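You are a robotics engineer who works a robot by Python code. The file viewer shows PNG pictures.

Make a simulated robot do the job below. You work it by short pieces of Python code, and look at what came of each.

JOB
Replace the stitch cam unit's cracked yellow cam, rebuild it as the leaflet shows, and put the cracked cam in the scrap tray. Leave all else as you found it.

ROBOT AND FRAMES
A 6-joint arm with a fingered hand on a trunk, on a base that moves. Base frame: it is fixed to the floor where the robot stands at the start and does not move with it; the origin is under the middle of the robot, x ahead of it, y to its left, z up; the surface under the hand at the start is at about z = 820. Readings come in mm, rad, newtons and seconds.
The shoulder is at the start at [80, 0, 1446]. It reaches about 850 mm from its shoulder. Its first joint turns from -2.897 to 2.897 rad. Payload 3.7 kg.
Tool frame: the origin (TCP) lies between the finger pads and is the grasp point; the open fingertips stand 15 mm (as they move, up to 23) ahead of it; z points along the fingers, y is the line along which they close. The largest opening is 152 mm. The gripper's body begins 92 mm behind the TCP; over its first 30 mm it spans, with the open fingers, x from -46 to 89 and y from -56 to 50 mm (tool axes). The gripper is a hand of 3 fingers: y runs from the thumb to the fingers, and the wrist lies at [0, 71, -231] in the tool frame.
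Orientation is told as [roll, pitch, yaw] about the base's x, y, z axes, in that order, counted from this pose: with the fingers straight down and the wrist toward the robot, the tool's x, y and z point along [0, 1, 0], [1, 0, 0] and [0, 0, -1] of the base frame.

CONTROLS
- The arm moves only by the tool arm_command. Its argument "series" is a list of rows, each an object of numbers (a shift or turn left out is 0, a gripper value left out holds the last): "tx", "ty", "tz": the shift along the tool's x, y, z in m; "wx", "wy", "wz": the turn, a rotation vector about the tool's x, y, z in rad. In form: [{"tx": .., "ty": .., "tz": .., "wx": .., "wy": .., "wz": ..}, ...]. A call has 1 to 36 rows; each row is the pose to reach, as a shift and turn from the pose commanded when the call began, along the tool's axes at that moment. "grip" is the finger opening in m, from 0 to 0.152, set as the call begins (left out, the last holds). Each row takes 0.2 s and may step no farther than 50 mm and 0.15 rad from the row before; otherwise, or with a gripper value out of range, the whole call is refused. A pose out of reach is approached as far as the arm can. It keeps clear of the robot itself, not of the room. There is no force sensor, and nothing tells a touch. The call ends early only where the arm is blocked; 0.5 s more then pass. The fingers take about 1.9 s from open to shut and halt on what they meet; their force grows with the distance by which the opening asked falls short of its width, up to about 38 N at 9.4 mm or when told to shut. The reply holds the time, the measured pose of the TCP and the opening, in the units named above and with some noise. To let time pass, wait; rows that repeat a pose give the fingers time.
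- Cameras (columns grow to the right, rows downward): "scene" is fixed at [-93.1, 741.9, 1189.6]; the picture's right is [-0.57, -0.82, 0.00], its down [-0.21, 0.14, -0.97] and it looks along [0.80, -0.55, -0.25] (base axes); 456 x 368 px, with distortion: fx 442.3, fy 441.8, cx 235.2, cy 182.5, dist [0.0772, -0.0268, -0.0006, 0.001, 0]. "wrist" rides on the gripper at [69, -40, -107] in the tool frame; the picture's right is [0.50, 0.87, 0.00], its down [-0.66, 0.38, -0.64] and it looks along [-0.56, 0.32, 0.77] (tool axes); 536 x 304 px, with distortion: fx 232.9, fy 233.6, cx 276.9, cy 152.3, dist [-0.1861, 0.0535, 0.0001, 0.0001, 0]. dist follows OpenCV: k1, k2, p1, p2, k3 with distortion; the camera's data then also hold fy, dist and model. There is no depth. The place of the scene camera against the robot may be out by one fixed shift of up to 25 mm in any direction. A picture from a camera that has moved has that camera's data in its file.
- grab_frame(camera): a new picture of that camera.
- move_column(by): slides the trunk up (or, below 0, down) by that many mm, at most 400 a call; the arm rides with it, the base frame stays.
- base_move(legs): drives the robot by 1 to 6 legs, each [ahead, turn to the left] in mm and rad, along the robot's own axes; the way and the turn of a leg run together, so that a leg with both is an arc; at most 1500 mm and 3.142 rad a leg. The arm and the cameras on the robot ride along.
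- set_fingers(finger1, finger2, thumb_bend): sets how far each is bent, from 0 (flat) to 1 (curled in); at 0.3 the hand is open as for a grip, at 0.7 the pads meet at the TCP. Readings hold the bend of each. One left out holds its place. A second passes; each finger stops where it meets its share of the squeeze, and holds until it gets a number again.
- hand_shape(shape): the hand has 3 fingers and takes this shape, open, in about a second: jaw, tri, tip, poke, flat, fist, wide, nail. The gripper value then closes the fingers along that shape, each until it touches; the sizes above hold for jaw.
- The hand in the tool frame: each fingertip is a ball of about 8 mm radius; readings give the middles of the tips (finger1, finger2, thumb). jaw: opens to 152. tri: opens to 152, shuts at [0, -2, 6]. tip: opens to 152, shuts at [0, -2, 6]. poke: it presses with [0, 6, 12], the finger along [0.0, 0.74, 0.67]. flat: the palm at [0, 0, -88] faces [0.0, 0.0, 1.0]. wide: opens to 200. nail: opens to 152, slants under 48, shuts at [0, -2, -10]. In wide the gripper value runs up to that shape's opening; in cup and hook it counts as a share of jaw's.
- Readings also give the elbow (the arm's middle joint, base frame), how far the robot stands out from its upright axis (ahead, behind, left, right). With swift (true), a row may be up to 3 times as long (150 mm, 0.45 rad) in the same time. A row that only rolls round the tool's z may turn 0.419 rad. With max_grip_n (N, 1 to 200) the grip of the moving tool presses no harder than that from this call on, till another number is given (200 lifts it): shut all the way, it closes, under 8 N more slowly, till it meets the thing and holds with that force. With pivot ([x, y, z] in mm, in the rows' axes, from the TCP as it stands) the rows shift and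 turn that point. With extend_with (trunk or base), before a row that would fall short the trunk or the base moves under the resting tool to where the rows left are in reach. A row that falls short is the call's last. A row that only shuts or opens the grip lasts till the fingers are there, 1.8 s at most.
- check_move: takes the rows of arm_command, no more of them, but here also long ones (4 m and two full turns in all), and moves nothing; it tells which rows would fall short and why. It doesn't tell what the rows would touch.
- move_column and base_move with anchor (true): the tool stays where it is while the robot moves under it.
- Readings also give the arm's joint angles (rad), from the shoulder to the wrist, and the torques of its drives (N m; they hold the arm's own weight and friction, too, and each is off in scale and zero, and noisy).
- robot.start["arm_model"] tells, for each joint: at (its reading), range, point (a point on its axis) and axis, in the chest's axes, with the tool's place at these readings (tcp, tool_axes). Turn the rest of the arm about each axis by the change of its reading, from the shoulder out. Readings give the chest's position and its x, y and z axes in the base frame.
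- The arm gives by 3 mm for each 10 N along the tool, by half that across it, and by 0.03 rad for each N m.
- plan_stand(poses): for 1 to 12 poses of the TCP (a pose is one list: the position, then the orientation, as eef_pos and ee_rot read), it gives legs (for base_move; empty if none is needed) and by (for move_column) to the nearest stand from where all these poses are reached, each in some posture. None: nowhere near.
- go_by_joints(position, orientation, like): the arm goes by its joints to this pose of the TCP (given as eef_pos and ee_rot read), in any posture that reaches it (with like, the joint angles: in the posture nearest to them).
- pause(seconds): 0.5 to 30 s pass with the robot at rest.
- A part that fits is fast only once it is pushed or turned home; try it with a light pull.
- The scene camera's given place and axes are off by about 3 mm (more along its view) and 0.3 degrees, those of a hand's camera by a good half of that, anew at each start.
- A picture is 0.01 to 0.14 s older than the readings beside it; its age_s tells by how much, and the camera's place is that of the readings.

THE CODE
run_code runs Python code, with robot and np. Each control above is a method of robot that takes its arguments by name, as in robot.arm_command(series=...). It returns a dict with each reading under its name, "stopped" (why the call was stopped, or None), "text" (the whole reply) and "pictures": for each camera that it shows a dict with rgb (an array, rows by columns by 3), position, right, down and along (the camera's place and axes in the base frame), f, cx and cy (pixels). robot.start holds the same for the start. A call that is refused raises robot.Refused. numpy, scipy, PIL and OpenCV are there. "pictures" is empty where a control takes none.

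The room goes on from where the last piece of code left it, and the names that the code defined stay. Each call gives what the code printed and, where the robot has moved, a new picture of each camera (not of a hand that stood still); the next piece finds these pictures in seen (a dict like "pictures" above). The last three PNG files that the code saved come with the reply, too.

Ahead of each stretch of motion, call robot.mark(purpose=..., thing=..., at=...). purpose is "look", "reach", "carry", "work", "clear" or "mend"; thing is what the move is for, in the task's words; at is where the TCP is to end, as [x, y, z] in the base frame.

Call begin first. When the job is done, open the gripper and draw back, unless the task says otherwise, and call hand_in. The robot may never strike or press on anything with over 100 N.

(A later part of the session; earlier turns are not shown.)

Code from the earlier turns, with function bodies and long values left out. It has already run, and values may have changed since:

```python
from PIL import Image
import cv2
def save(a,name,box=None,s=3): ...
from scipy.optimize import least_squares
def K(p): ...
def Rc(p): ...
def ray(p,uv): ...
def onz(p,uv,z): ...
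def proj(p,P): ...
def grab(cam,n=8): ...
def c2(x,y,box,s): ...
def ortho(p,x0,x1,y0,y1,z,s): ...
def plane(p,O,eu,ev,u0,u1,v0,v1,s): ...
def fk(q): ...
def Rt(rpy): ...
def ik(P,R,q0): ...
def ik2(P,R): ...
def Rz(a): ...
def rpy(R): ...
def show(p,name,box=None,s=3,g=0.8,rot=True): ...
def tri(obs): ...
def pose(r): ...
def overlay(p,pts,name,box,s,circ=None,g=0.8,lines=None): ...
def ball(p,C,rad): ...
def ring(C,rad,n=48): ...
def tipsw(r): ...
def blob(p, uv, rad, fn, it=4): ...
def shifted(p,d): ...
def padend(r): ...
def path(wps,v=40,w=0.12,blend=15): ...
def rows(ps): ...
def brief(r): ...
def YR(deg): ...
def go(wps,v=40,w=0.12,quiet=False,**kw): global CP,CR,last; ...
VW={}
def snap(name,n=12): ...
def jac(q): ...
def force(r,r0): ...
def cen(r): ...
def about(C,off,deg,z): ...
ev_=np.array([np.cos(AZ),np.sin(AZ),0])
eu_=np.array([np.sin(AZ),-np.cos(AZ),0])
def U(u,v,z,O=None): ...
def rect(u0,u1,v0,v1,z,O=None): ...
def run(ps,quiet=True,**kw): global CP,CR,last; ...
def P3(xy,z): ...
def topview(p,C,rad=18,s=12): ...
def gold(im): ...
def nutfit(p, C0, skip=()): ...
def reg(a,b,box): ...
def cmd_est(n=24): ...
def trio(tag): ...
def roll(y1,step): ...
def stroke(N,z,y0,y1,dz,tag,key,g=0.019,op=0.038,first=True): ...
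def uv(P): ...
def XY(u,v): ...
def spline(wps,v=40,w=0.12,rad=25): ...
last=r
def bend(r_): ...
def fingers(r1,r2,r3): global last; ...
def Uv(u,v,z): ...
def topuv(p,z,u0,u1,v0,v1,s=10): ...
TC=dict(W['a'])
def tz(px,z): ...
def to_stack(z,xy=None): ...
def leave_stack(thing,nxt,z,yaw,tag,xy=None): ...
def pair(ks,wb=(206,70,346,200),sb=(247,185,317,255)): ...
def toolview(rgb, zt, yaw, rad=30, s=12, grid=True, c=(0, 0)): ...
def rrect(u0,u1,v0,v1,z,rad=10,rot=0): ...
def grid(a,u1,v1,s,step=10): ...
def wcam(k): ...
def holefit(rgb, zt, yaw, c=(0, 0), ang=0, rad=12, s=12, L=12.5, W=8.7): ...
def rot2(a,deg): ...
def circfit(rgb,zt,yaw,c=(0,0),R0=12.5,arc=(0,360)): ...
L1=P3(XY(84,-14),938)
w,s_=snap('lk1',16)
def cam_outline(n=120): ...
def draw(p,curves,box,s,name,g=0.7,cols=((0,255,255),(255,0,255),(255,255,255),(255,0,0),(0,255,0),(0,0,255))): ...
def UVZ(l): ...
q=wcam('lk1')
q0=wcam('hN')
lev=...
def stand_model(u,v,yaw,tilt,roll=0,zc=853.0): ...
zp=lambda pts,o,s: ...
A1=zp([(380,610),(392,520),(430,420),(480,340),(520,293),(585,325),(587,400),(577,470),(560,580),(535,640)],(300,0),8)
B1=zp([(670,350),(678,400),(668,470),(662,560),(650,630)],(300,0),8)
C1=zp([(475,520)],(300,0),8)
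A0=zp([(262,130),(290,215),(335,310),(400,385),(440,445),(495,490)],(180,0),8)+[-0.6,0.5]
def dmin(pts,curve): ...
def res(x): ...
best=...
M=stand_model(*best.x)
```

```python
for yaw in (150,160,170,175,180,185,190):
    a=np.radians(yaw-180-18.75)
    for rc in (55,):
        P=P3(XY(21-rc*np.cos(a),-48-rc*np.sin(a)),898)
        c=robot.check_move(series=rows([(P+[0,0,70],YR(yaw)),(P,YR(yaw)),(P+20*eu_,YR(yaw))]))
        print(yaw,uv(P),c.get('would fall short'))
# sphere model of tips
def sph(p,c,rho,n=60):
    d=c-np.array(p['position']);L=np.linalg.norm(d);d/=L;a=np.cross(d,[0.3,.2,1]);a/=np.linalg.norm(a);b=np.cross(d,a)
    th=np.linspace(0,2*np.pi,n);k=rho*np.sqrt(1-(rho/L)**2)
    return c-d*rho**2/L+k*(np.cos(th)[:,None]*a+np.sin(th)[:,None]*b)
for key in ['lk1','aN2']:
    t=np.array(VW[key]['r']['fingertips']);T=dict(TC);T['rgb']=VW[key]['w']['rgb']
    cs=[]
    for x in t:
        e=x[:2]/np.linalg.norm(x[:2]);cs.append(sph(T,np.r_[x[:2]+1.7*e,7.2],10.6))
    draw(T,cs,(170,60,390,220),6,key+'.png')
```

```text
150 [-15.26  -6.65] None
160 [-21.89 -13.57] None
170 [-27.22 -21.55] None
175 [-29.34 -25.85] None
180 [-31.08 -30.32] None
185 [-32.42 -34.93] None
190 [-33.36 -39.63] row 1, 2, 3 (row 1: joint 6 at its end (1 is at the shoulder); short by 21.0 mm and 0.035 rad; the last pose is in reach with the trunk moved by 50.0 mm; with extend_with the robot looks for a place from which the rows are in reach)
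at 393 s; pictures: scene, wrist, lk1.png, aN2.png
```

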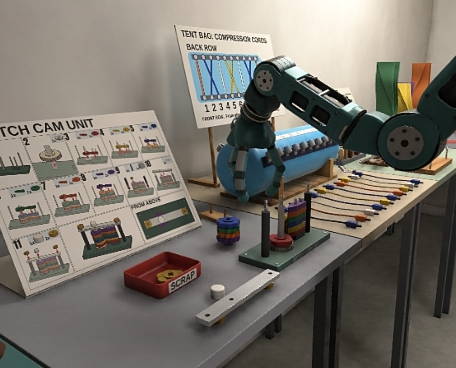

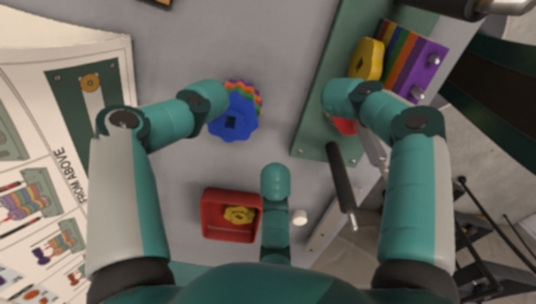

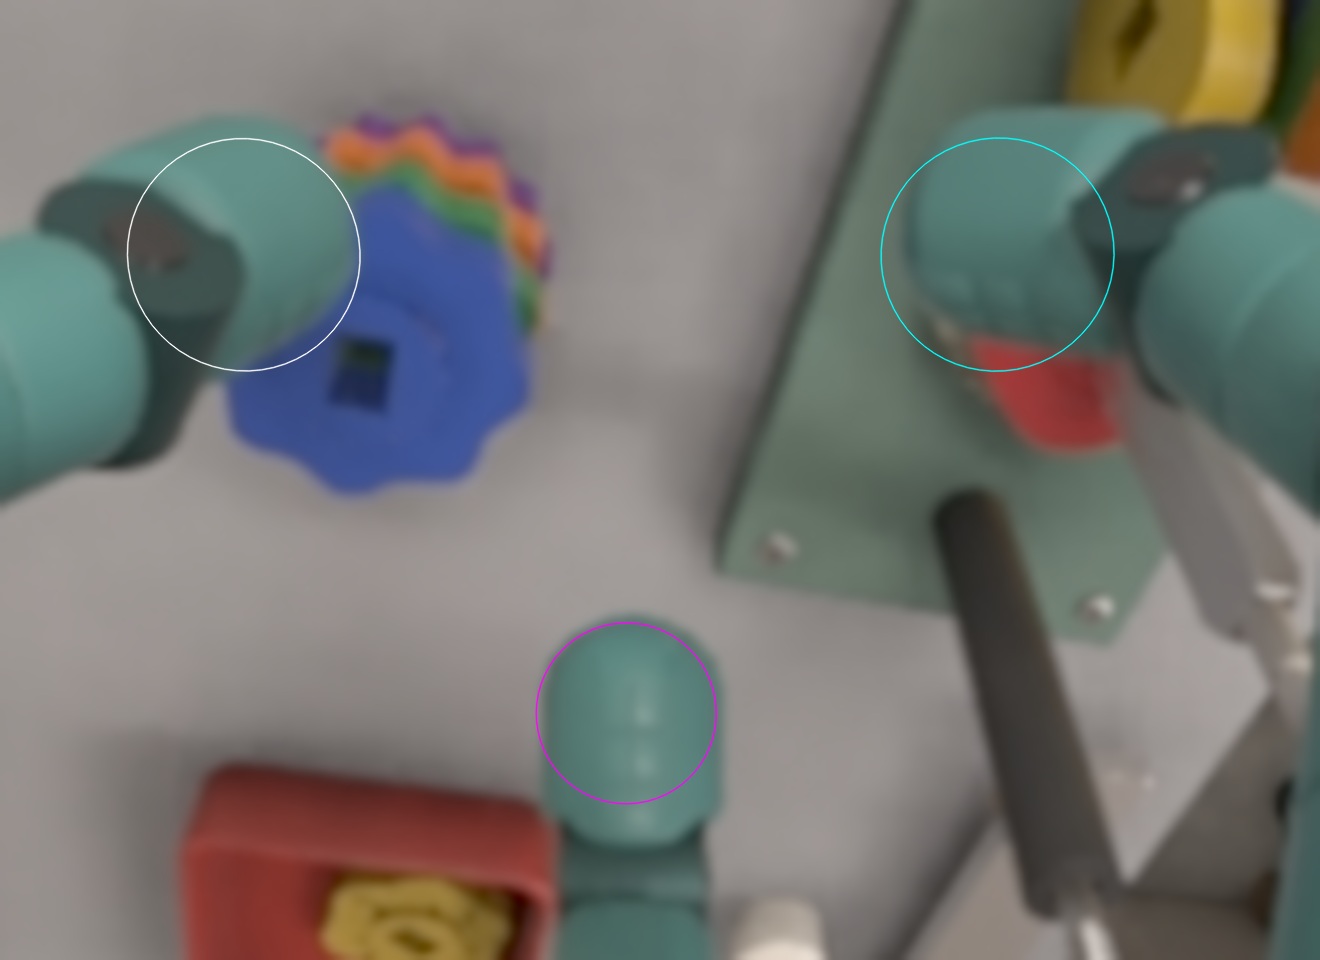

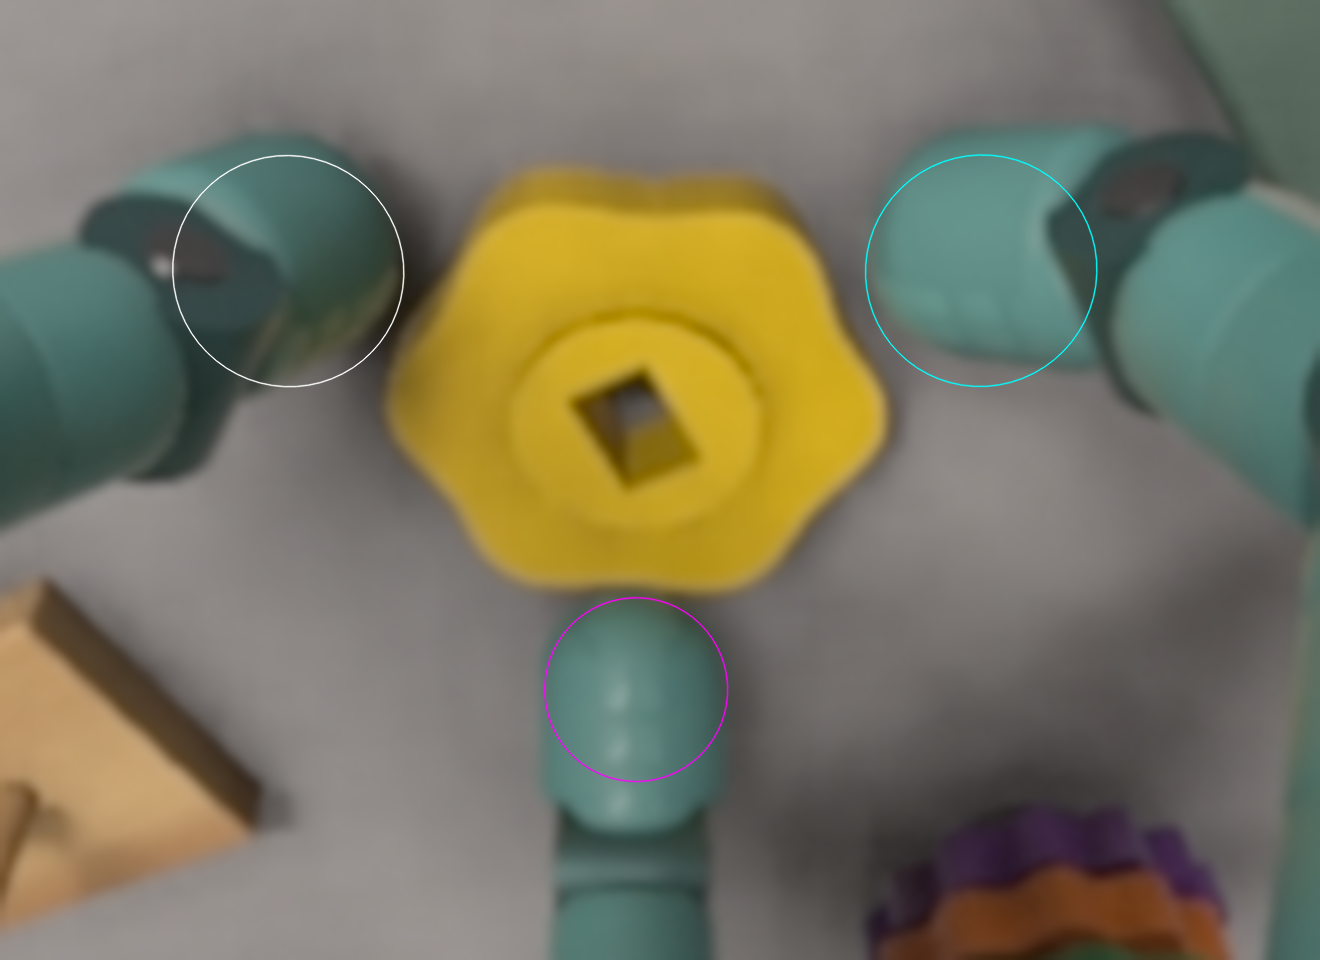

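```python
yT=183;RT=YR(yT);a=np.radians(yT-180-18.75);eT=np.array([np.cos(a),np.sin(a)])
PT=XY(*(np.array([22.0,-48])-55*eT))
robot.mark(purpose='mend',thing='new yellow cam',at=P3(PT,899).tolist())
r=run(spline([(P3(XY(62,-20),965),RT,25),(P3(PT+3*eu_[:2],965),RT,30),(P3(PT+1*eu_[:2],925),RT,18),(P3(PT,904),RT,7)],rad=20),quiet=False,grip=0.088)
w,s_=snap('tp0',12);q=wcam('tp0')
def tipballs(key,rho=10.6):
    rr=VW[key]['r'];P=VW[key]['CP']+[0,0,-1];R=VW[key]['CR'];out=[]
    for x in np.array(rr['fingertips']):
        e=x[:2]/np.linalg.norm(x[:2]);out.append(P+R@np.r_[x[:2]+2.7*e,x[2]+2.2])
    return out
B=tipballs('tp0');print([(uv(b),b[2]) for b in B])
draw(q,M[:2]+[sph(q,B[2],10.6)],(100,0,320,160),6,'w.png')
draw(s_,M[:2]+[sph(s_,B[2],10.6)],(255,175,345,265),11,'s.png');
```

```text
t 395.9 stop None eef [544.2, 151.6, 903.3] err [-0.12 -0.61 -0.7 ] rot [-0.002, 0.001, -3.089] w 87.3 
  tips [[45.2, 26.2, 6.2], [-45.2, 25.7, 5.9], [0.3, -51.5, 6.4]] 
  tq [-0.05, 11.32, 0.32, 5.59, -0.01, 0.82, -0.12] q [-0.047, 0.143, 0.0, 2.004, -0.188, -1.471, -2.892]
[(array([-70.36, -71.34]), np.float64(894.6)), (array([-44.05,  20.03]), np.float64(894.9)), (array([ 21.14, -48.09]), np.float64(894.4))]
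at 396 s; pictures: scene, wrist, w.png, s.png
```

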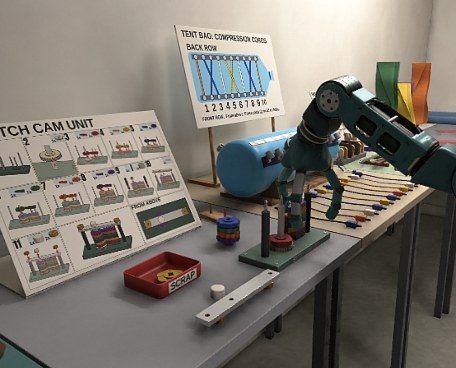

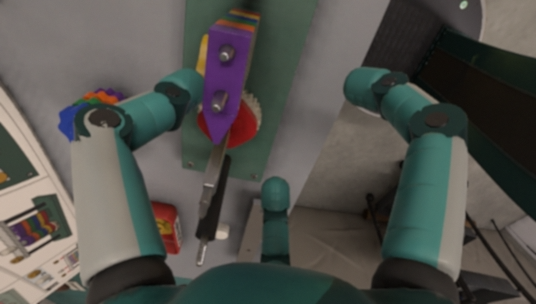

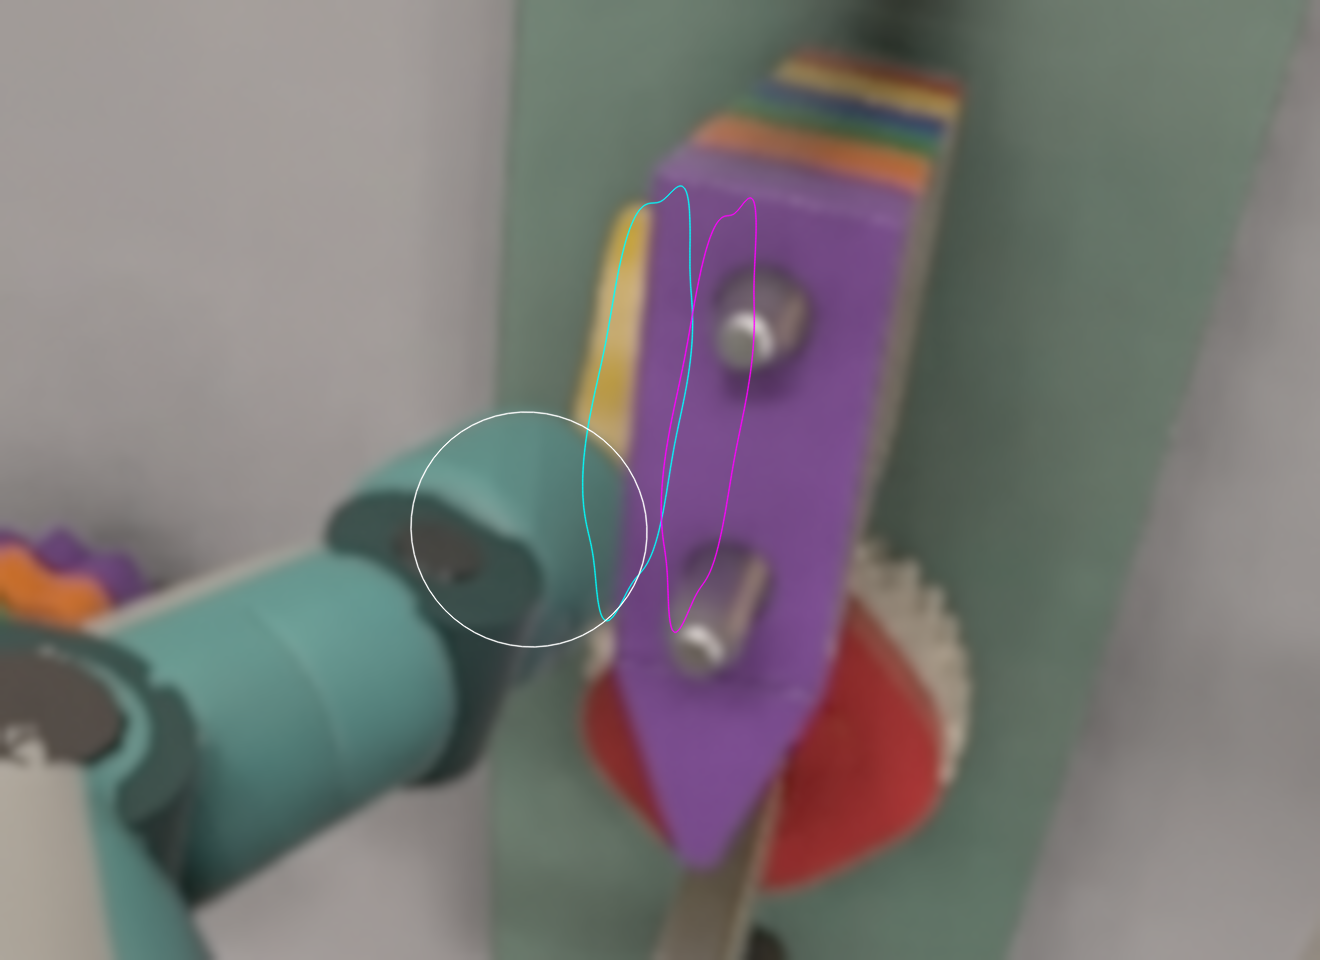

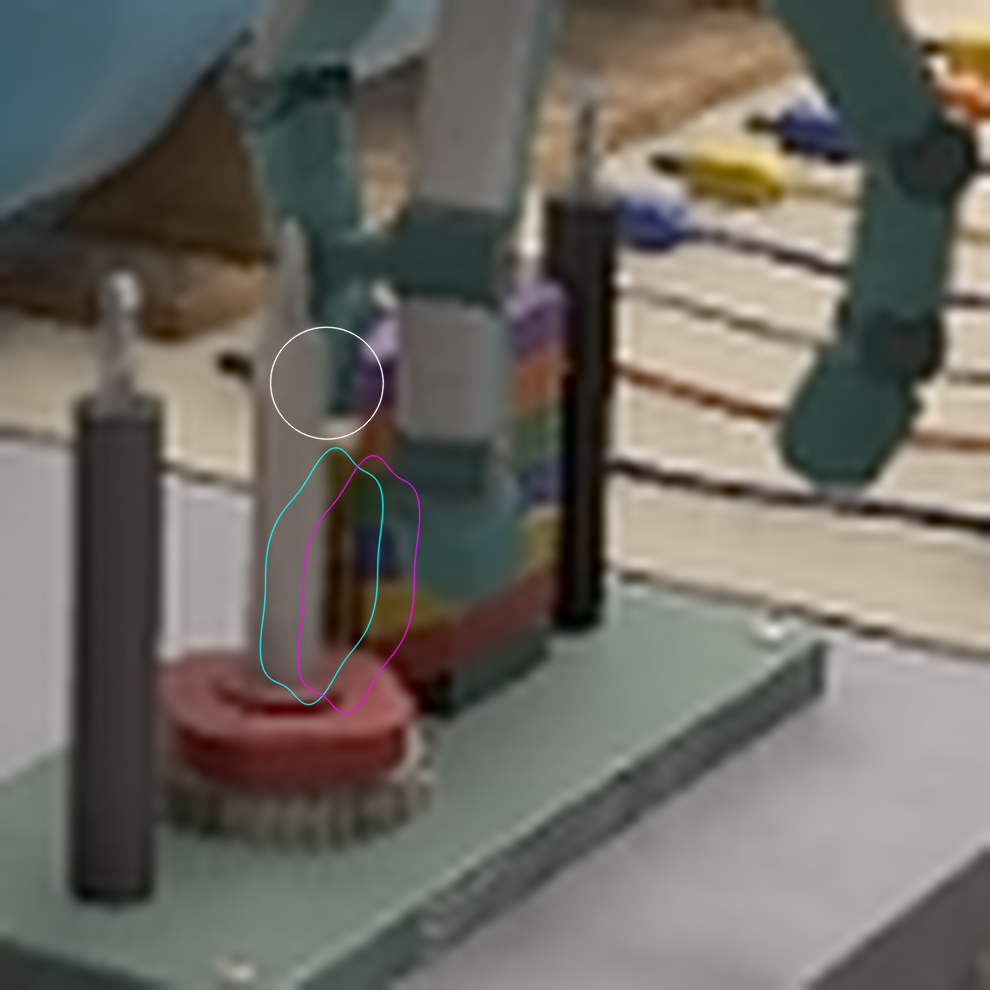

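```python
r_a=last
r=run([(P3(PT,901),RT),(P3(PT,898.6),RT)],quiet=False)
print('F',force(r,r_a))
w,s_=snap('tp1',8);q=wcam('tp1');B=tipballs('tp1')
draw(q,M[:1]+[sph(q,B[2],10.6)],(100,0,320,160),6,'w.png')
draw(s_,[],(255,175,345,265),11,'s.png');
```

```text
t 396.6 stop None eef [543.2, 151.5, 897.5] err [-1.12 -0.71 -1.1 ] rot [-0.002, -0.001, -3.089] w 87.3 
  tips [[45.2, 26.2, 6.2], [-45.2, 25.7, 5.9], [0.3, -51.5, 6.4]] 
  tq [-0.87, 11.31, 0.54, 5.81, -0.08, 0.81, -0.05] q [-0.047, 0.14, 0.0, 1.984, -0.188, -1.45, -2.887]
Traceback (most recent call last):
  File "code107", line 3, in <module>
    print('F',force(r,r_a))
              ~~~~~^^^^^^^
  File "code18", line 9, in force
    J=jac(np.array(r['joint angles']));dt=(np.array(r['joint torques'])-r0['joint torques'])[idx]
  File "code18", line 3, in jac
    p,R,pts=fk(q);J=np.zeros((6,7))
            ~~^^^
  File "code3", line 20, in fk
    pts.append(R@PT[i]+t)
               ~^~~~~~
ValueError: matmul: Input operand 1 does not have enough dimensions (has 0, gufunc core with signature (n?,k),(k,m?)->(n?,m?) requires 1)
at 397 s; pictures: scene, wrist
```

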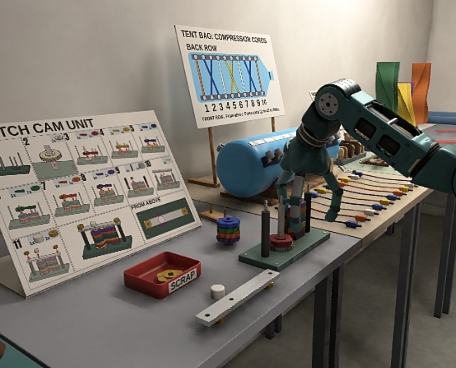

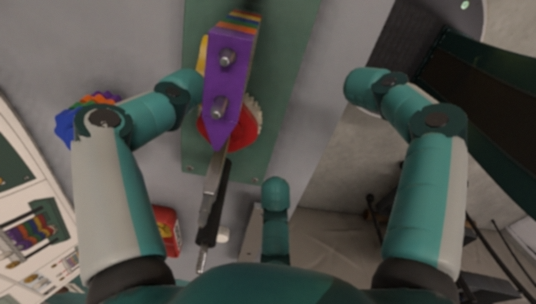

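```python
PTIP=PT.copy()
PT=np.array(robot.start['arm_model']['point'],float)
print('F',force(r,r_a))
w,s_=snap('tp1',8);q=wcam('tp1');B=tipballs('tp1')
draw(q,M[:1]+[sph(q,B[2],10.6)],(100,0,320,160),6,'w.png')
draw(s_,[],(255,175,345,265),11,'s.png');
```

```text
F [-0.32  0.26  0.64]
at 397 s; pictures: w.png, s.png
```

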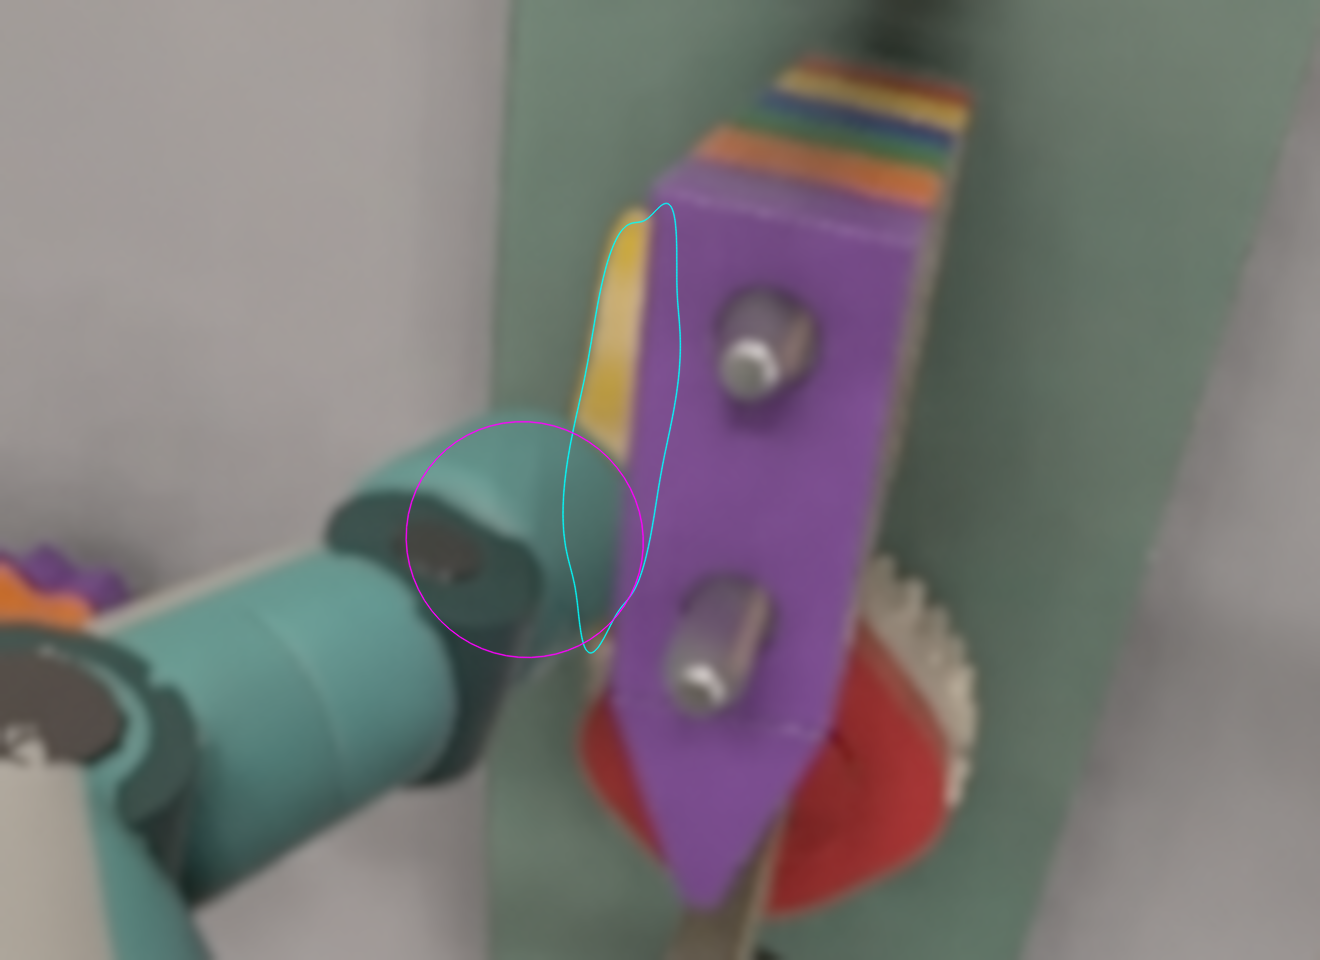

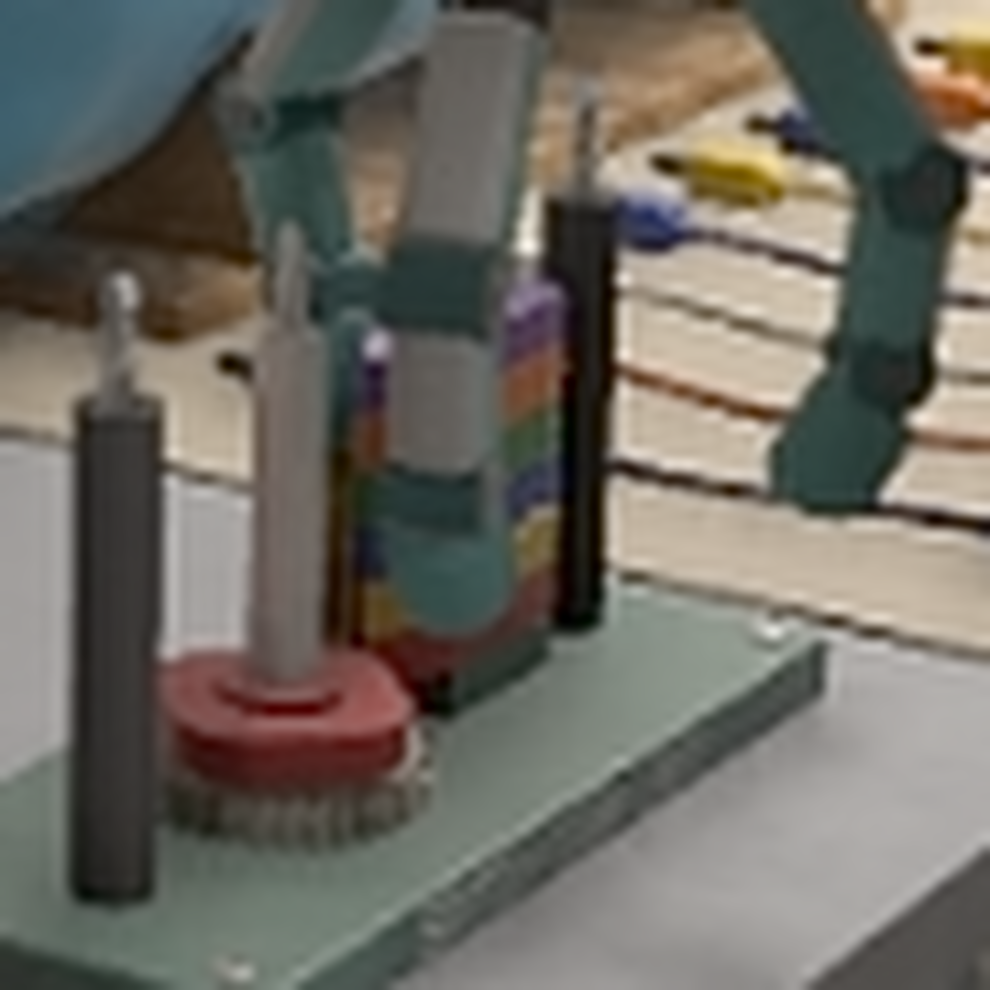

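```python
r_b=last
r=run([(P3(PTIP,897.0),RT)],quiet=False)
print('F',force(r,r_a),force(r,r_b))
w,s_=snap('tp2',8);q=wcam('tp2');B=tipballs('tp2')
draw(q,M[:1]+[sph(q,B[2],10.6)],(100,0,320,160),6,'w.png')
for bx in [(215,25,245,130),(197,33,208,66)]: print(reg(VW['tp1']['w']['rgb'],w['rgb'],bx))
```

```text
t 397.2 stop None eef [544.7, 152.3, 896.4] err [ 0.38  0.09 -0.6 ] rot [-0.002, 0.001, -3.089] w 87.3 
  tips [[45.2, 26.2, 6.2], [-45.2, 25.7, 5.9], [0.3, -51.5, 6.4]] 
  tq [-0.56, 10.69, 0.35, 5.37, -0.04, 0.7, -0.03] q [-0.047, 0.138, 0.0, 1.981, -0.188, -1.443, -2.887]
F [-0.33  0.29 -0.88] [-0.01  0.03 -1.53]
[0.08 0.82 1.   0.44]
[-0.1   0.38  1.01  0.07]
at 397 s; pictures: scene, wrist, w.png
```

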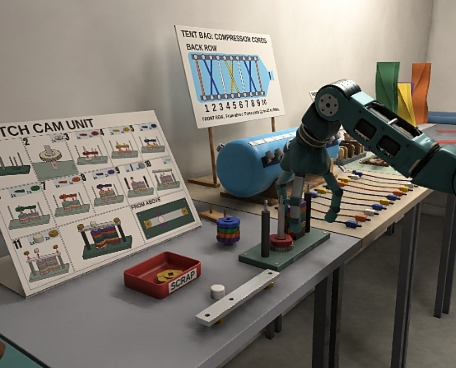

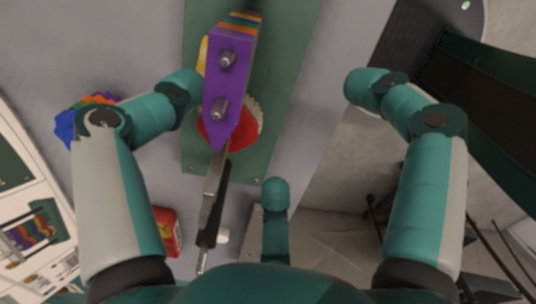

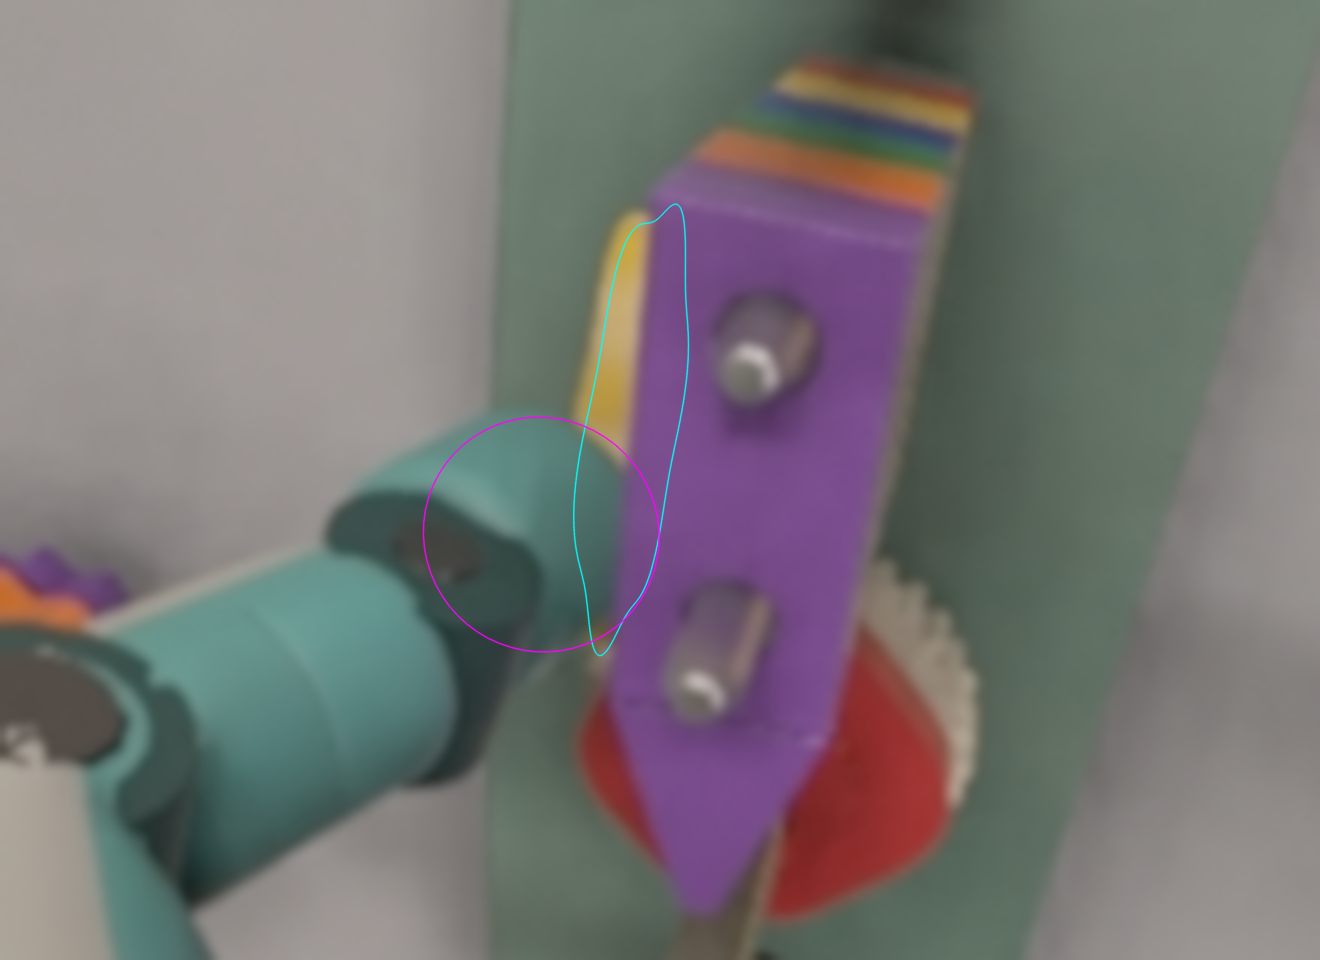

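```python
robot.mark(purpose='mend',thing='new yellow cam',at=P3(PTIP+20*eu_[:2],900).tolist())
ps=[(P3(PTIP+du*eu_[:2],z),RT) for du,z in [(0.7,896.5),(3,896.3),(6,896.1),(9,895.7),(12,895.3),(15,894.9),(17.5,895.2),(19,897.5),(20,901)]]
r=run(ps,quiet=False)
print('F',force(r,r_a))
w,s_=snap('tp3',8)
show(w,'w.png',(100,0,320,160),6)
show(s_,'s.png',(215,180,335,280),10)
```

```text
t 399.5 stop None eef [562.1, 157.6, 899.8] err [-1.16 -1.04 -1.2 ] rot [-0.002, 0.001, -3.089] w 87.5 
  tips [[45.2, 26.2, 6.2], [-45.2, 25.7, 5.9], [0.0, -52.4, 6.4]] 
  tq [-0.87, 12.71, 0.35, 6.17, -0.1, 0.54, -0.1] q [-0.045, 0.194, 0.0, 1.92, -0.187, -1.438, -2.887]
F [-2.17 -0.22  4.08]
at 400 s; pictures: scene, wrist, w.png, s.png
```

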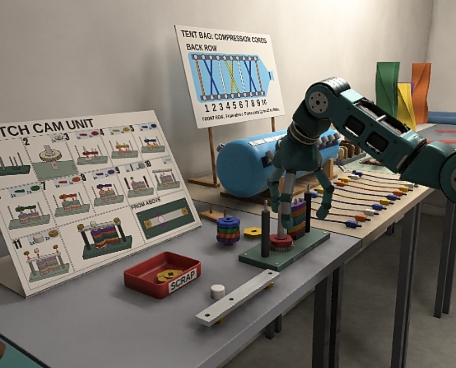

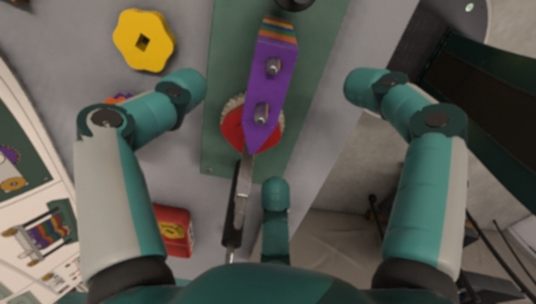

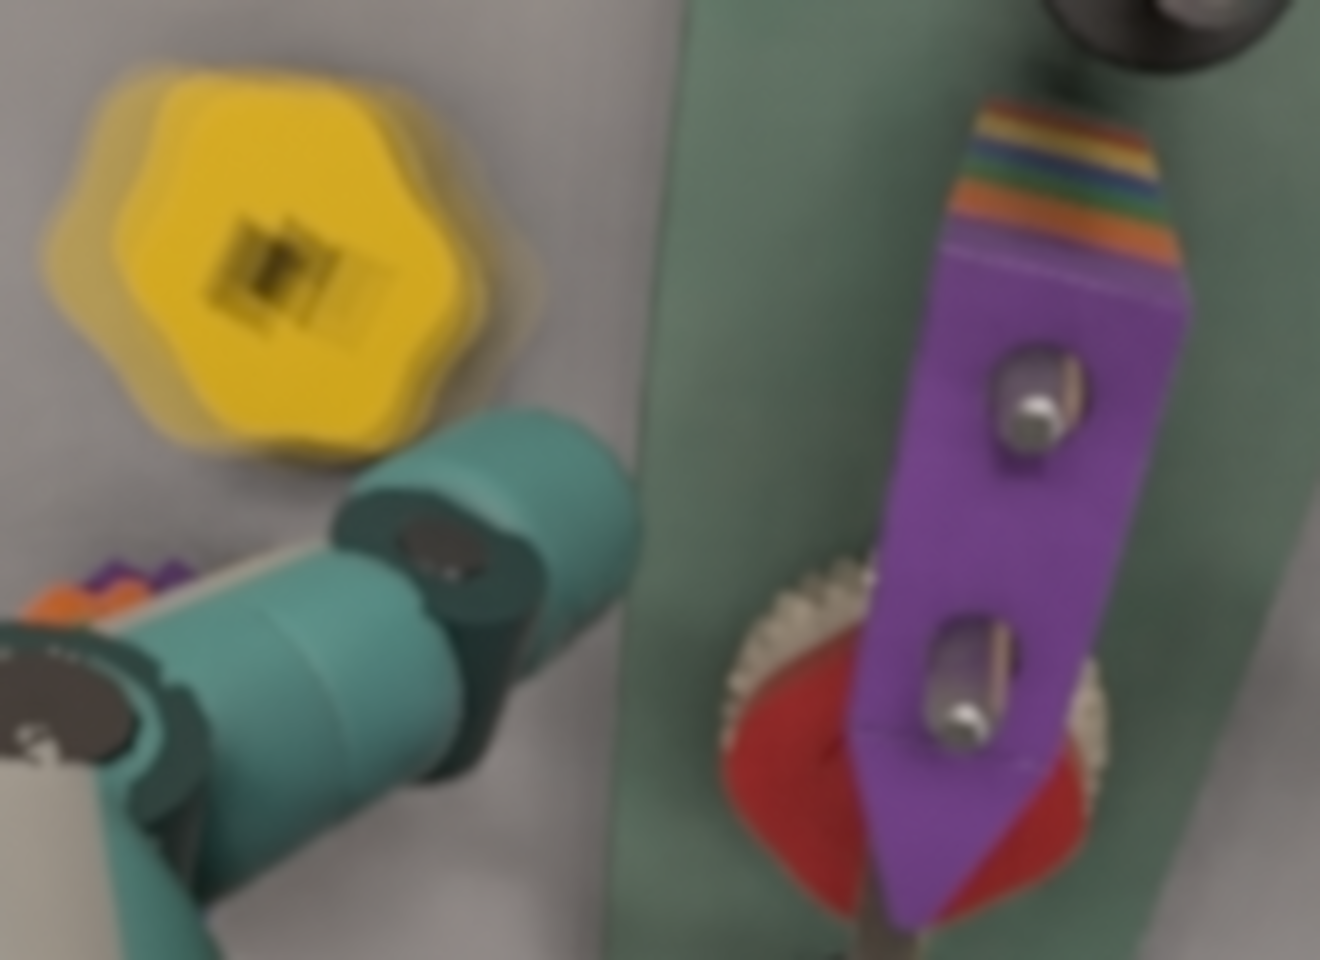

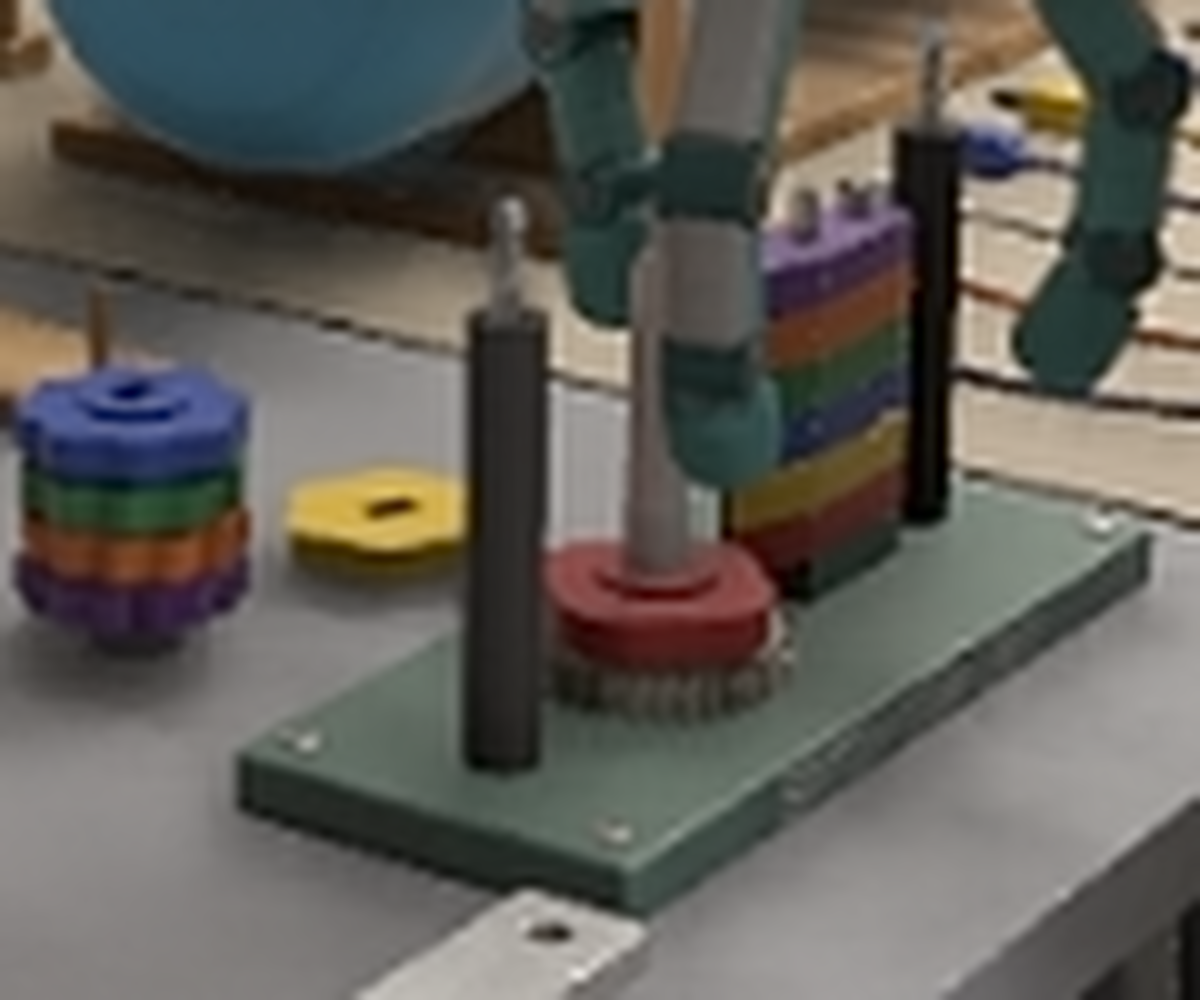

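```python
w,s_=snap('tp4',12);q=wcam('tp4')
a=topuv(q,828.5,30,210,-150,70,5);save(grid(255*(np.clip(a,0,255)/255)**.7,210,70,5),'tv.png',None,1)
show(w,'w.png',(40,0,260,160),6)
print({k:v for k,v in last.items() if k not in('pictures','text')})
print(last['text'])
print([k for k in robot.start])
print(robot.start['text'][:1500])
```

```text
{'stopped': None, 't': 399.5, 'eef_pos': [562.1, 157.6, 899.8], 'ee_rot': [-0.002, 0.001, -3.089], 'gripper_width': 87.5, 'shape': 'jaw', 'bend': [0.47, 0.47, 0.47], 'fingertips': [[45.2, 26.2, 6.2], [-45.2, 25.7, 5.9], [0.0, -52.4, 6.4]], 'joint angles': [-0.045, 0.194, 0.0, 1.92, -0.187, -1.438, -2.887], 'joint torques': [-0.87, 12.71, 0.35, 6.17, -0.1, 0.54, -0.1], 'elbow': [266.6, 73.7, 1025.4], "joints allow a turn about the tool's z of": [1.222, 0.0], 'trunk travel left (down, up)': [-712.0, 128.0], 'robot x, y, heading': [90.7, 11.8, 0.294], 'stands out': [573.0, 268.0, 304.0, 304.0], 'chest position': [92.9, 13.6, 1354.5], 'chest axes': [[0.9548, 0.2972, 0.0], [-0.2972, 0.9548, 0.0], [0.0, 0.0, 1.0]]}
t: 399.5
eef_pos: [562.1, 157.6, 899.8]
ee_rot: [-0.002, 0.001, -3.089]
gripper_width: 87.5
shape: jaw
bend: [0.47, 0.47, 0.47]
fingertips: [[45.2, 26.2, 6.2], [-45.2, 25.7, 5.9], [0.0, -52.4, 6.4]]
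joint angles: [-0.045, 0.194, 0.0, 1.92, -0.187, -1.438, -2.887]
joint torques: [-0.87, 12.71, 0.35, 6.17, -0.1, 0.54, -0.1]
elbow: [266.6, 73.7, 1025.4]
joints allow a turn about the tool's z of: [1.222, 0.0]
trunk travel left (down, up): [-712.0, 128.0]
robot x, y, heading: [90.7, 11.8, 0.294]
stands out: [573.0, 268.0, 304.0, 304.0]
chest position: [92.9, 13.6, 1354.5]
chest axes: [[0.9548, 0.2972, 0.0], [-0.2972, 0.9548, 0.0], [0.0, 0.0, 1.0]]
['stopped', 'text', 't', 'eef_pos', 'ee_rot', 'gripper_width', 'shape', 'bend', 'fingertips', 'joint angles', 'joint torques', 'elbow', 'trunk travel left (down, up)', 'robot x, y, heading', 'stands out', 'chest position', 'chest axes', 'pictures', 'arm_model']
t: 0.0
eef_pos: [527.4, -97.1, 923.2]
ee_rot: [0.001, 0.0, 0.001]
gripper_width: 151.9
shape: jaw
bend: [0.3, 0.3, 0.3]
fingertips: [[73.4, 42.5, 6.0], [-72.8, 42.1, 6.3], [0.4, -84.1, 5.8]]
joint angles: [0.185, 0.864, 0.0, 0.459, -0.131, -2.011, -0.197]
joint torques: [-0.4, 21.3, 0.29, 4.7, 0.02, -0.81, -0.09]
elbow: [354.8, -52.5, 1251.8]
trunk travel left (down, up): [-807.0, 33.0]
robot x, y, heading: [1.3, 2.0, 0.006]
stands out: [654.0, 268.0, 304.0, 304.0]
chest position: [1.1, -0.3, 1446.4]
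chest axes: [[1.0, 0.0, 0.0], [0.0, 1.0, 0.0], [0.0, 0.0, 1.0]]
at 400 s; pictures: tv.png, w.png
```

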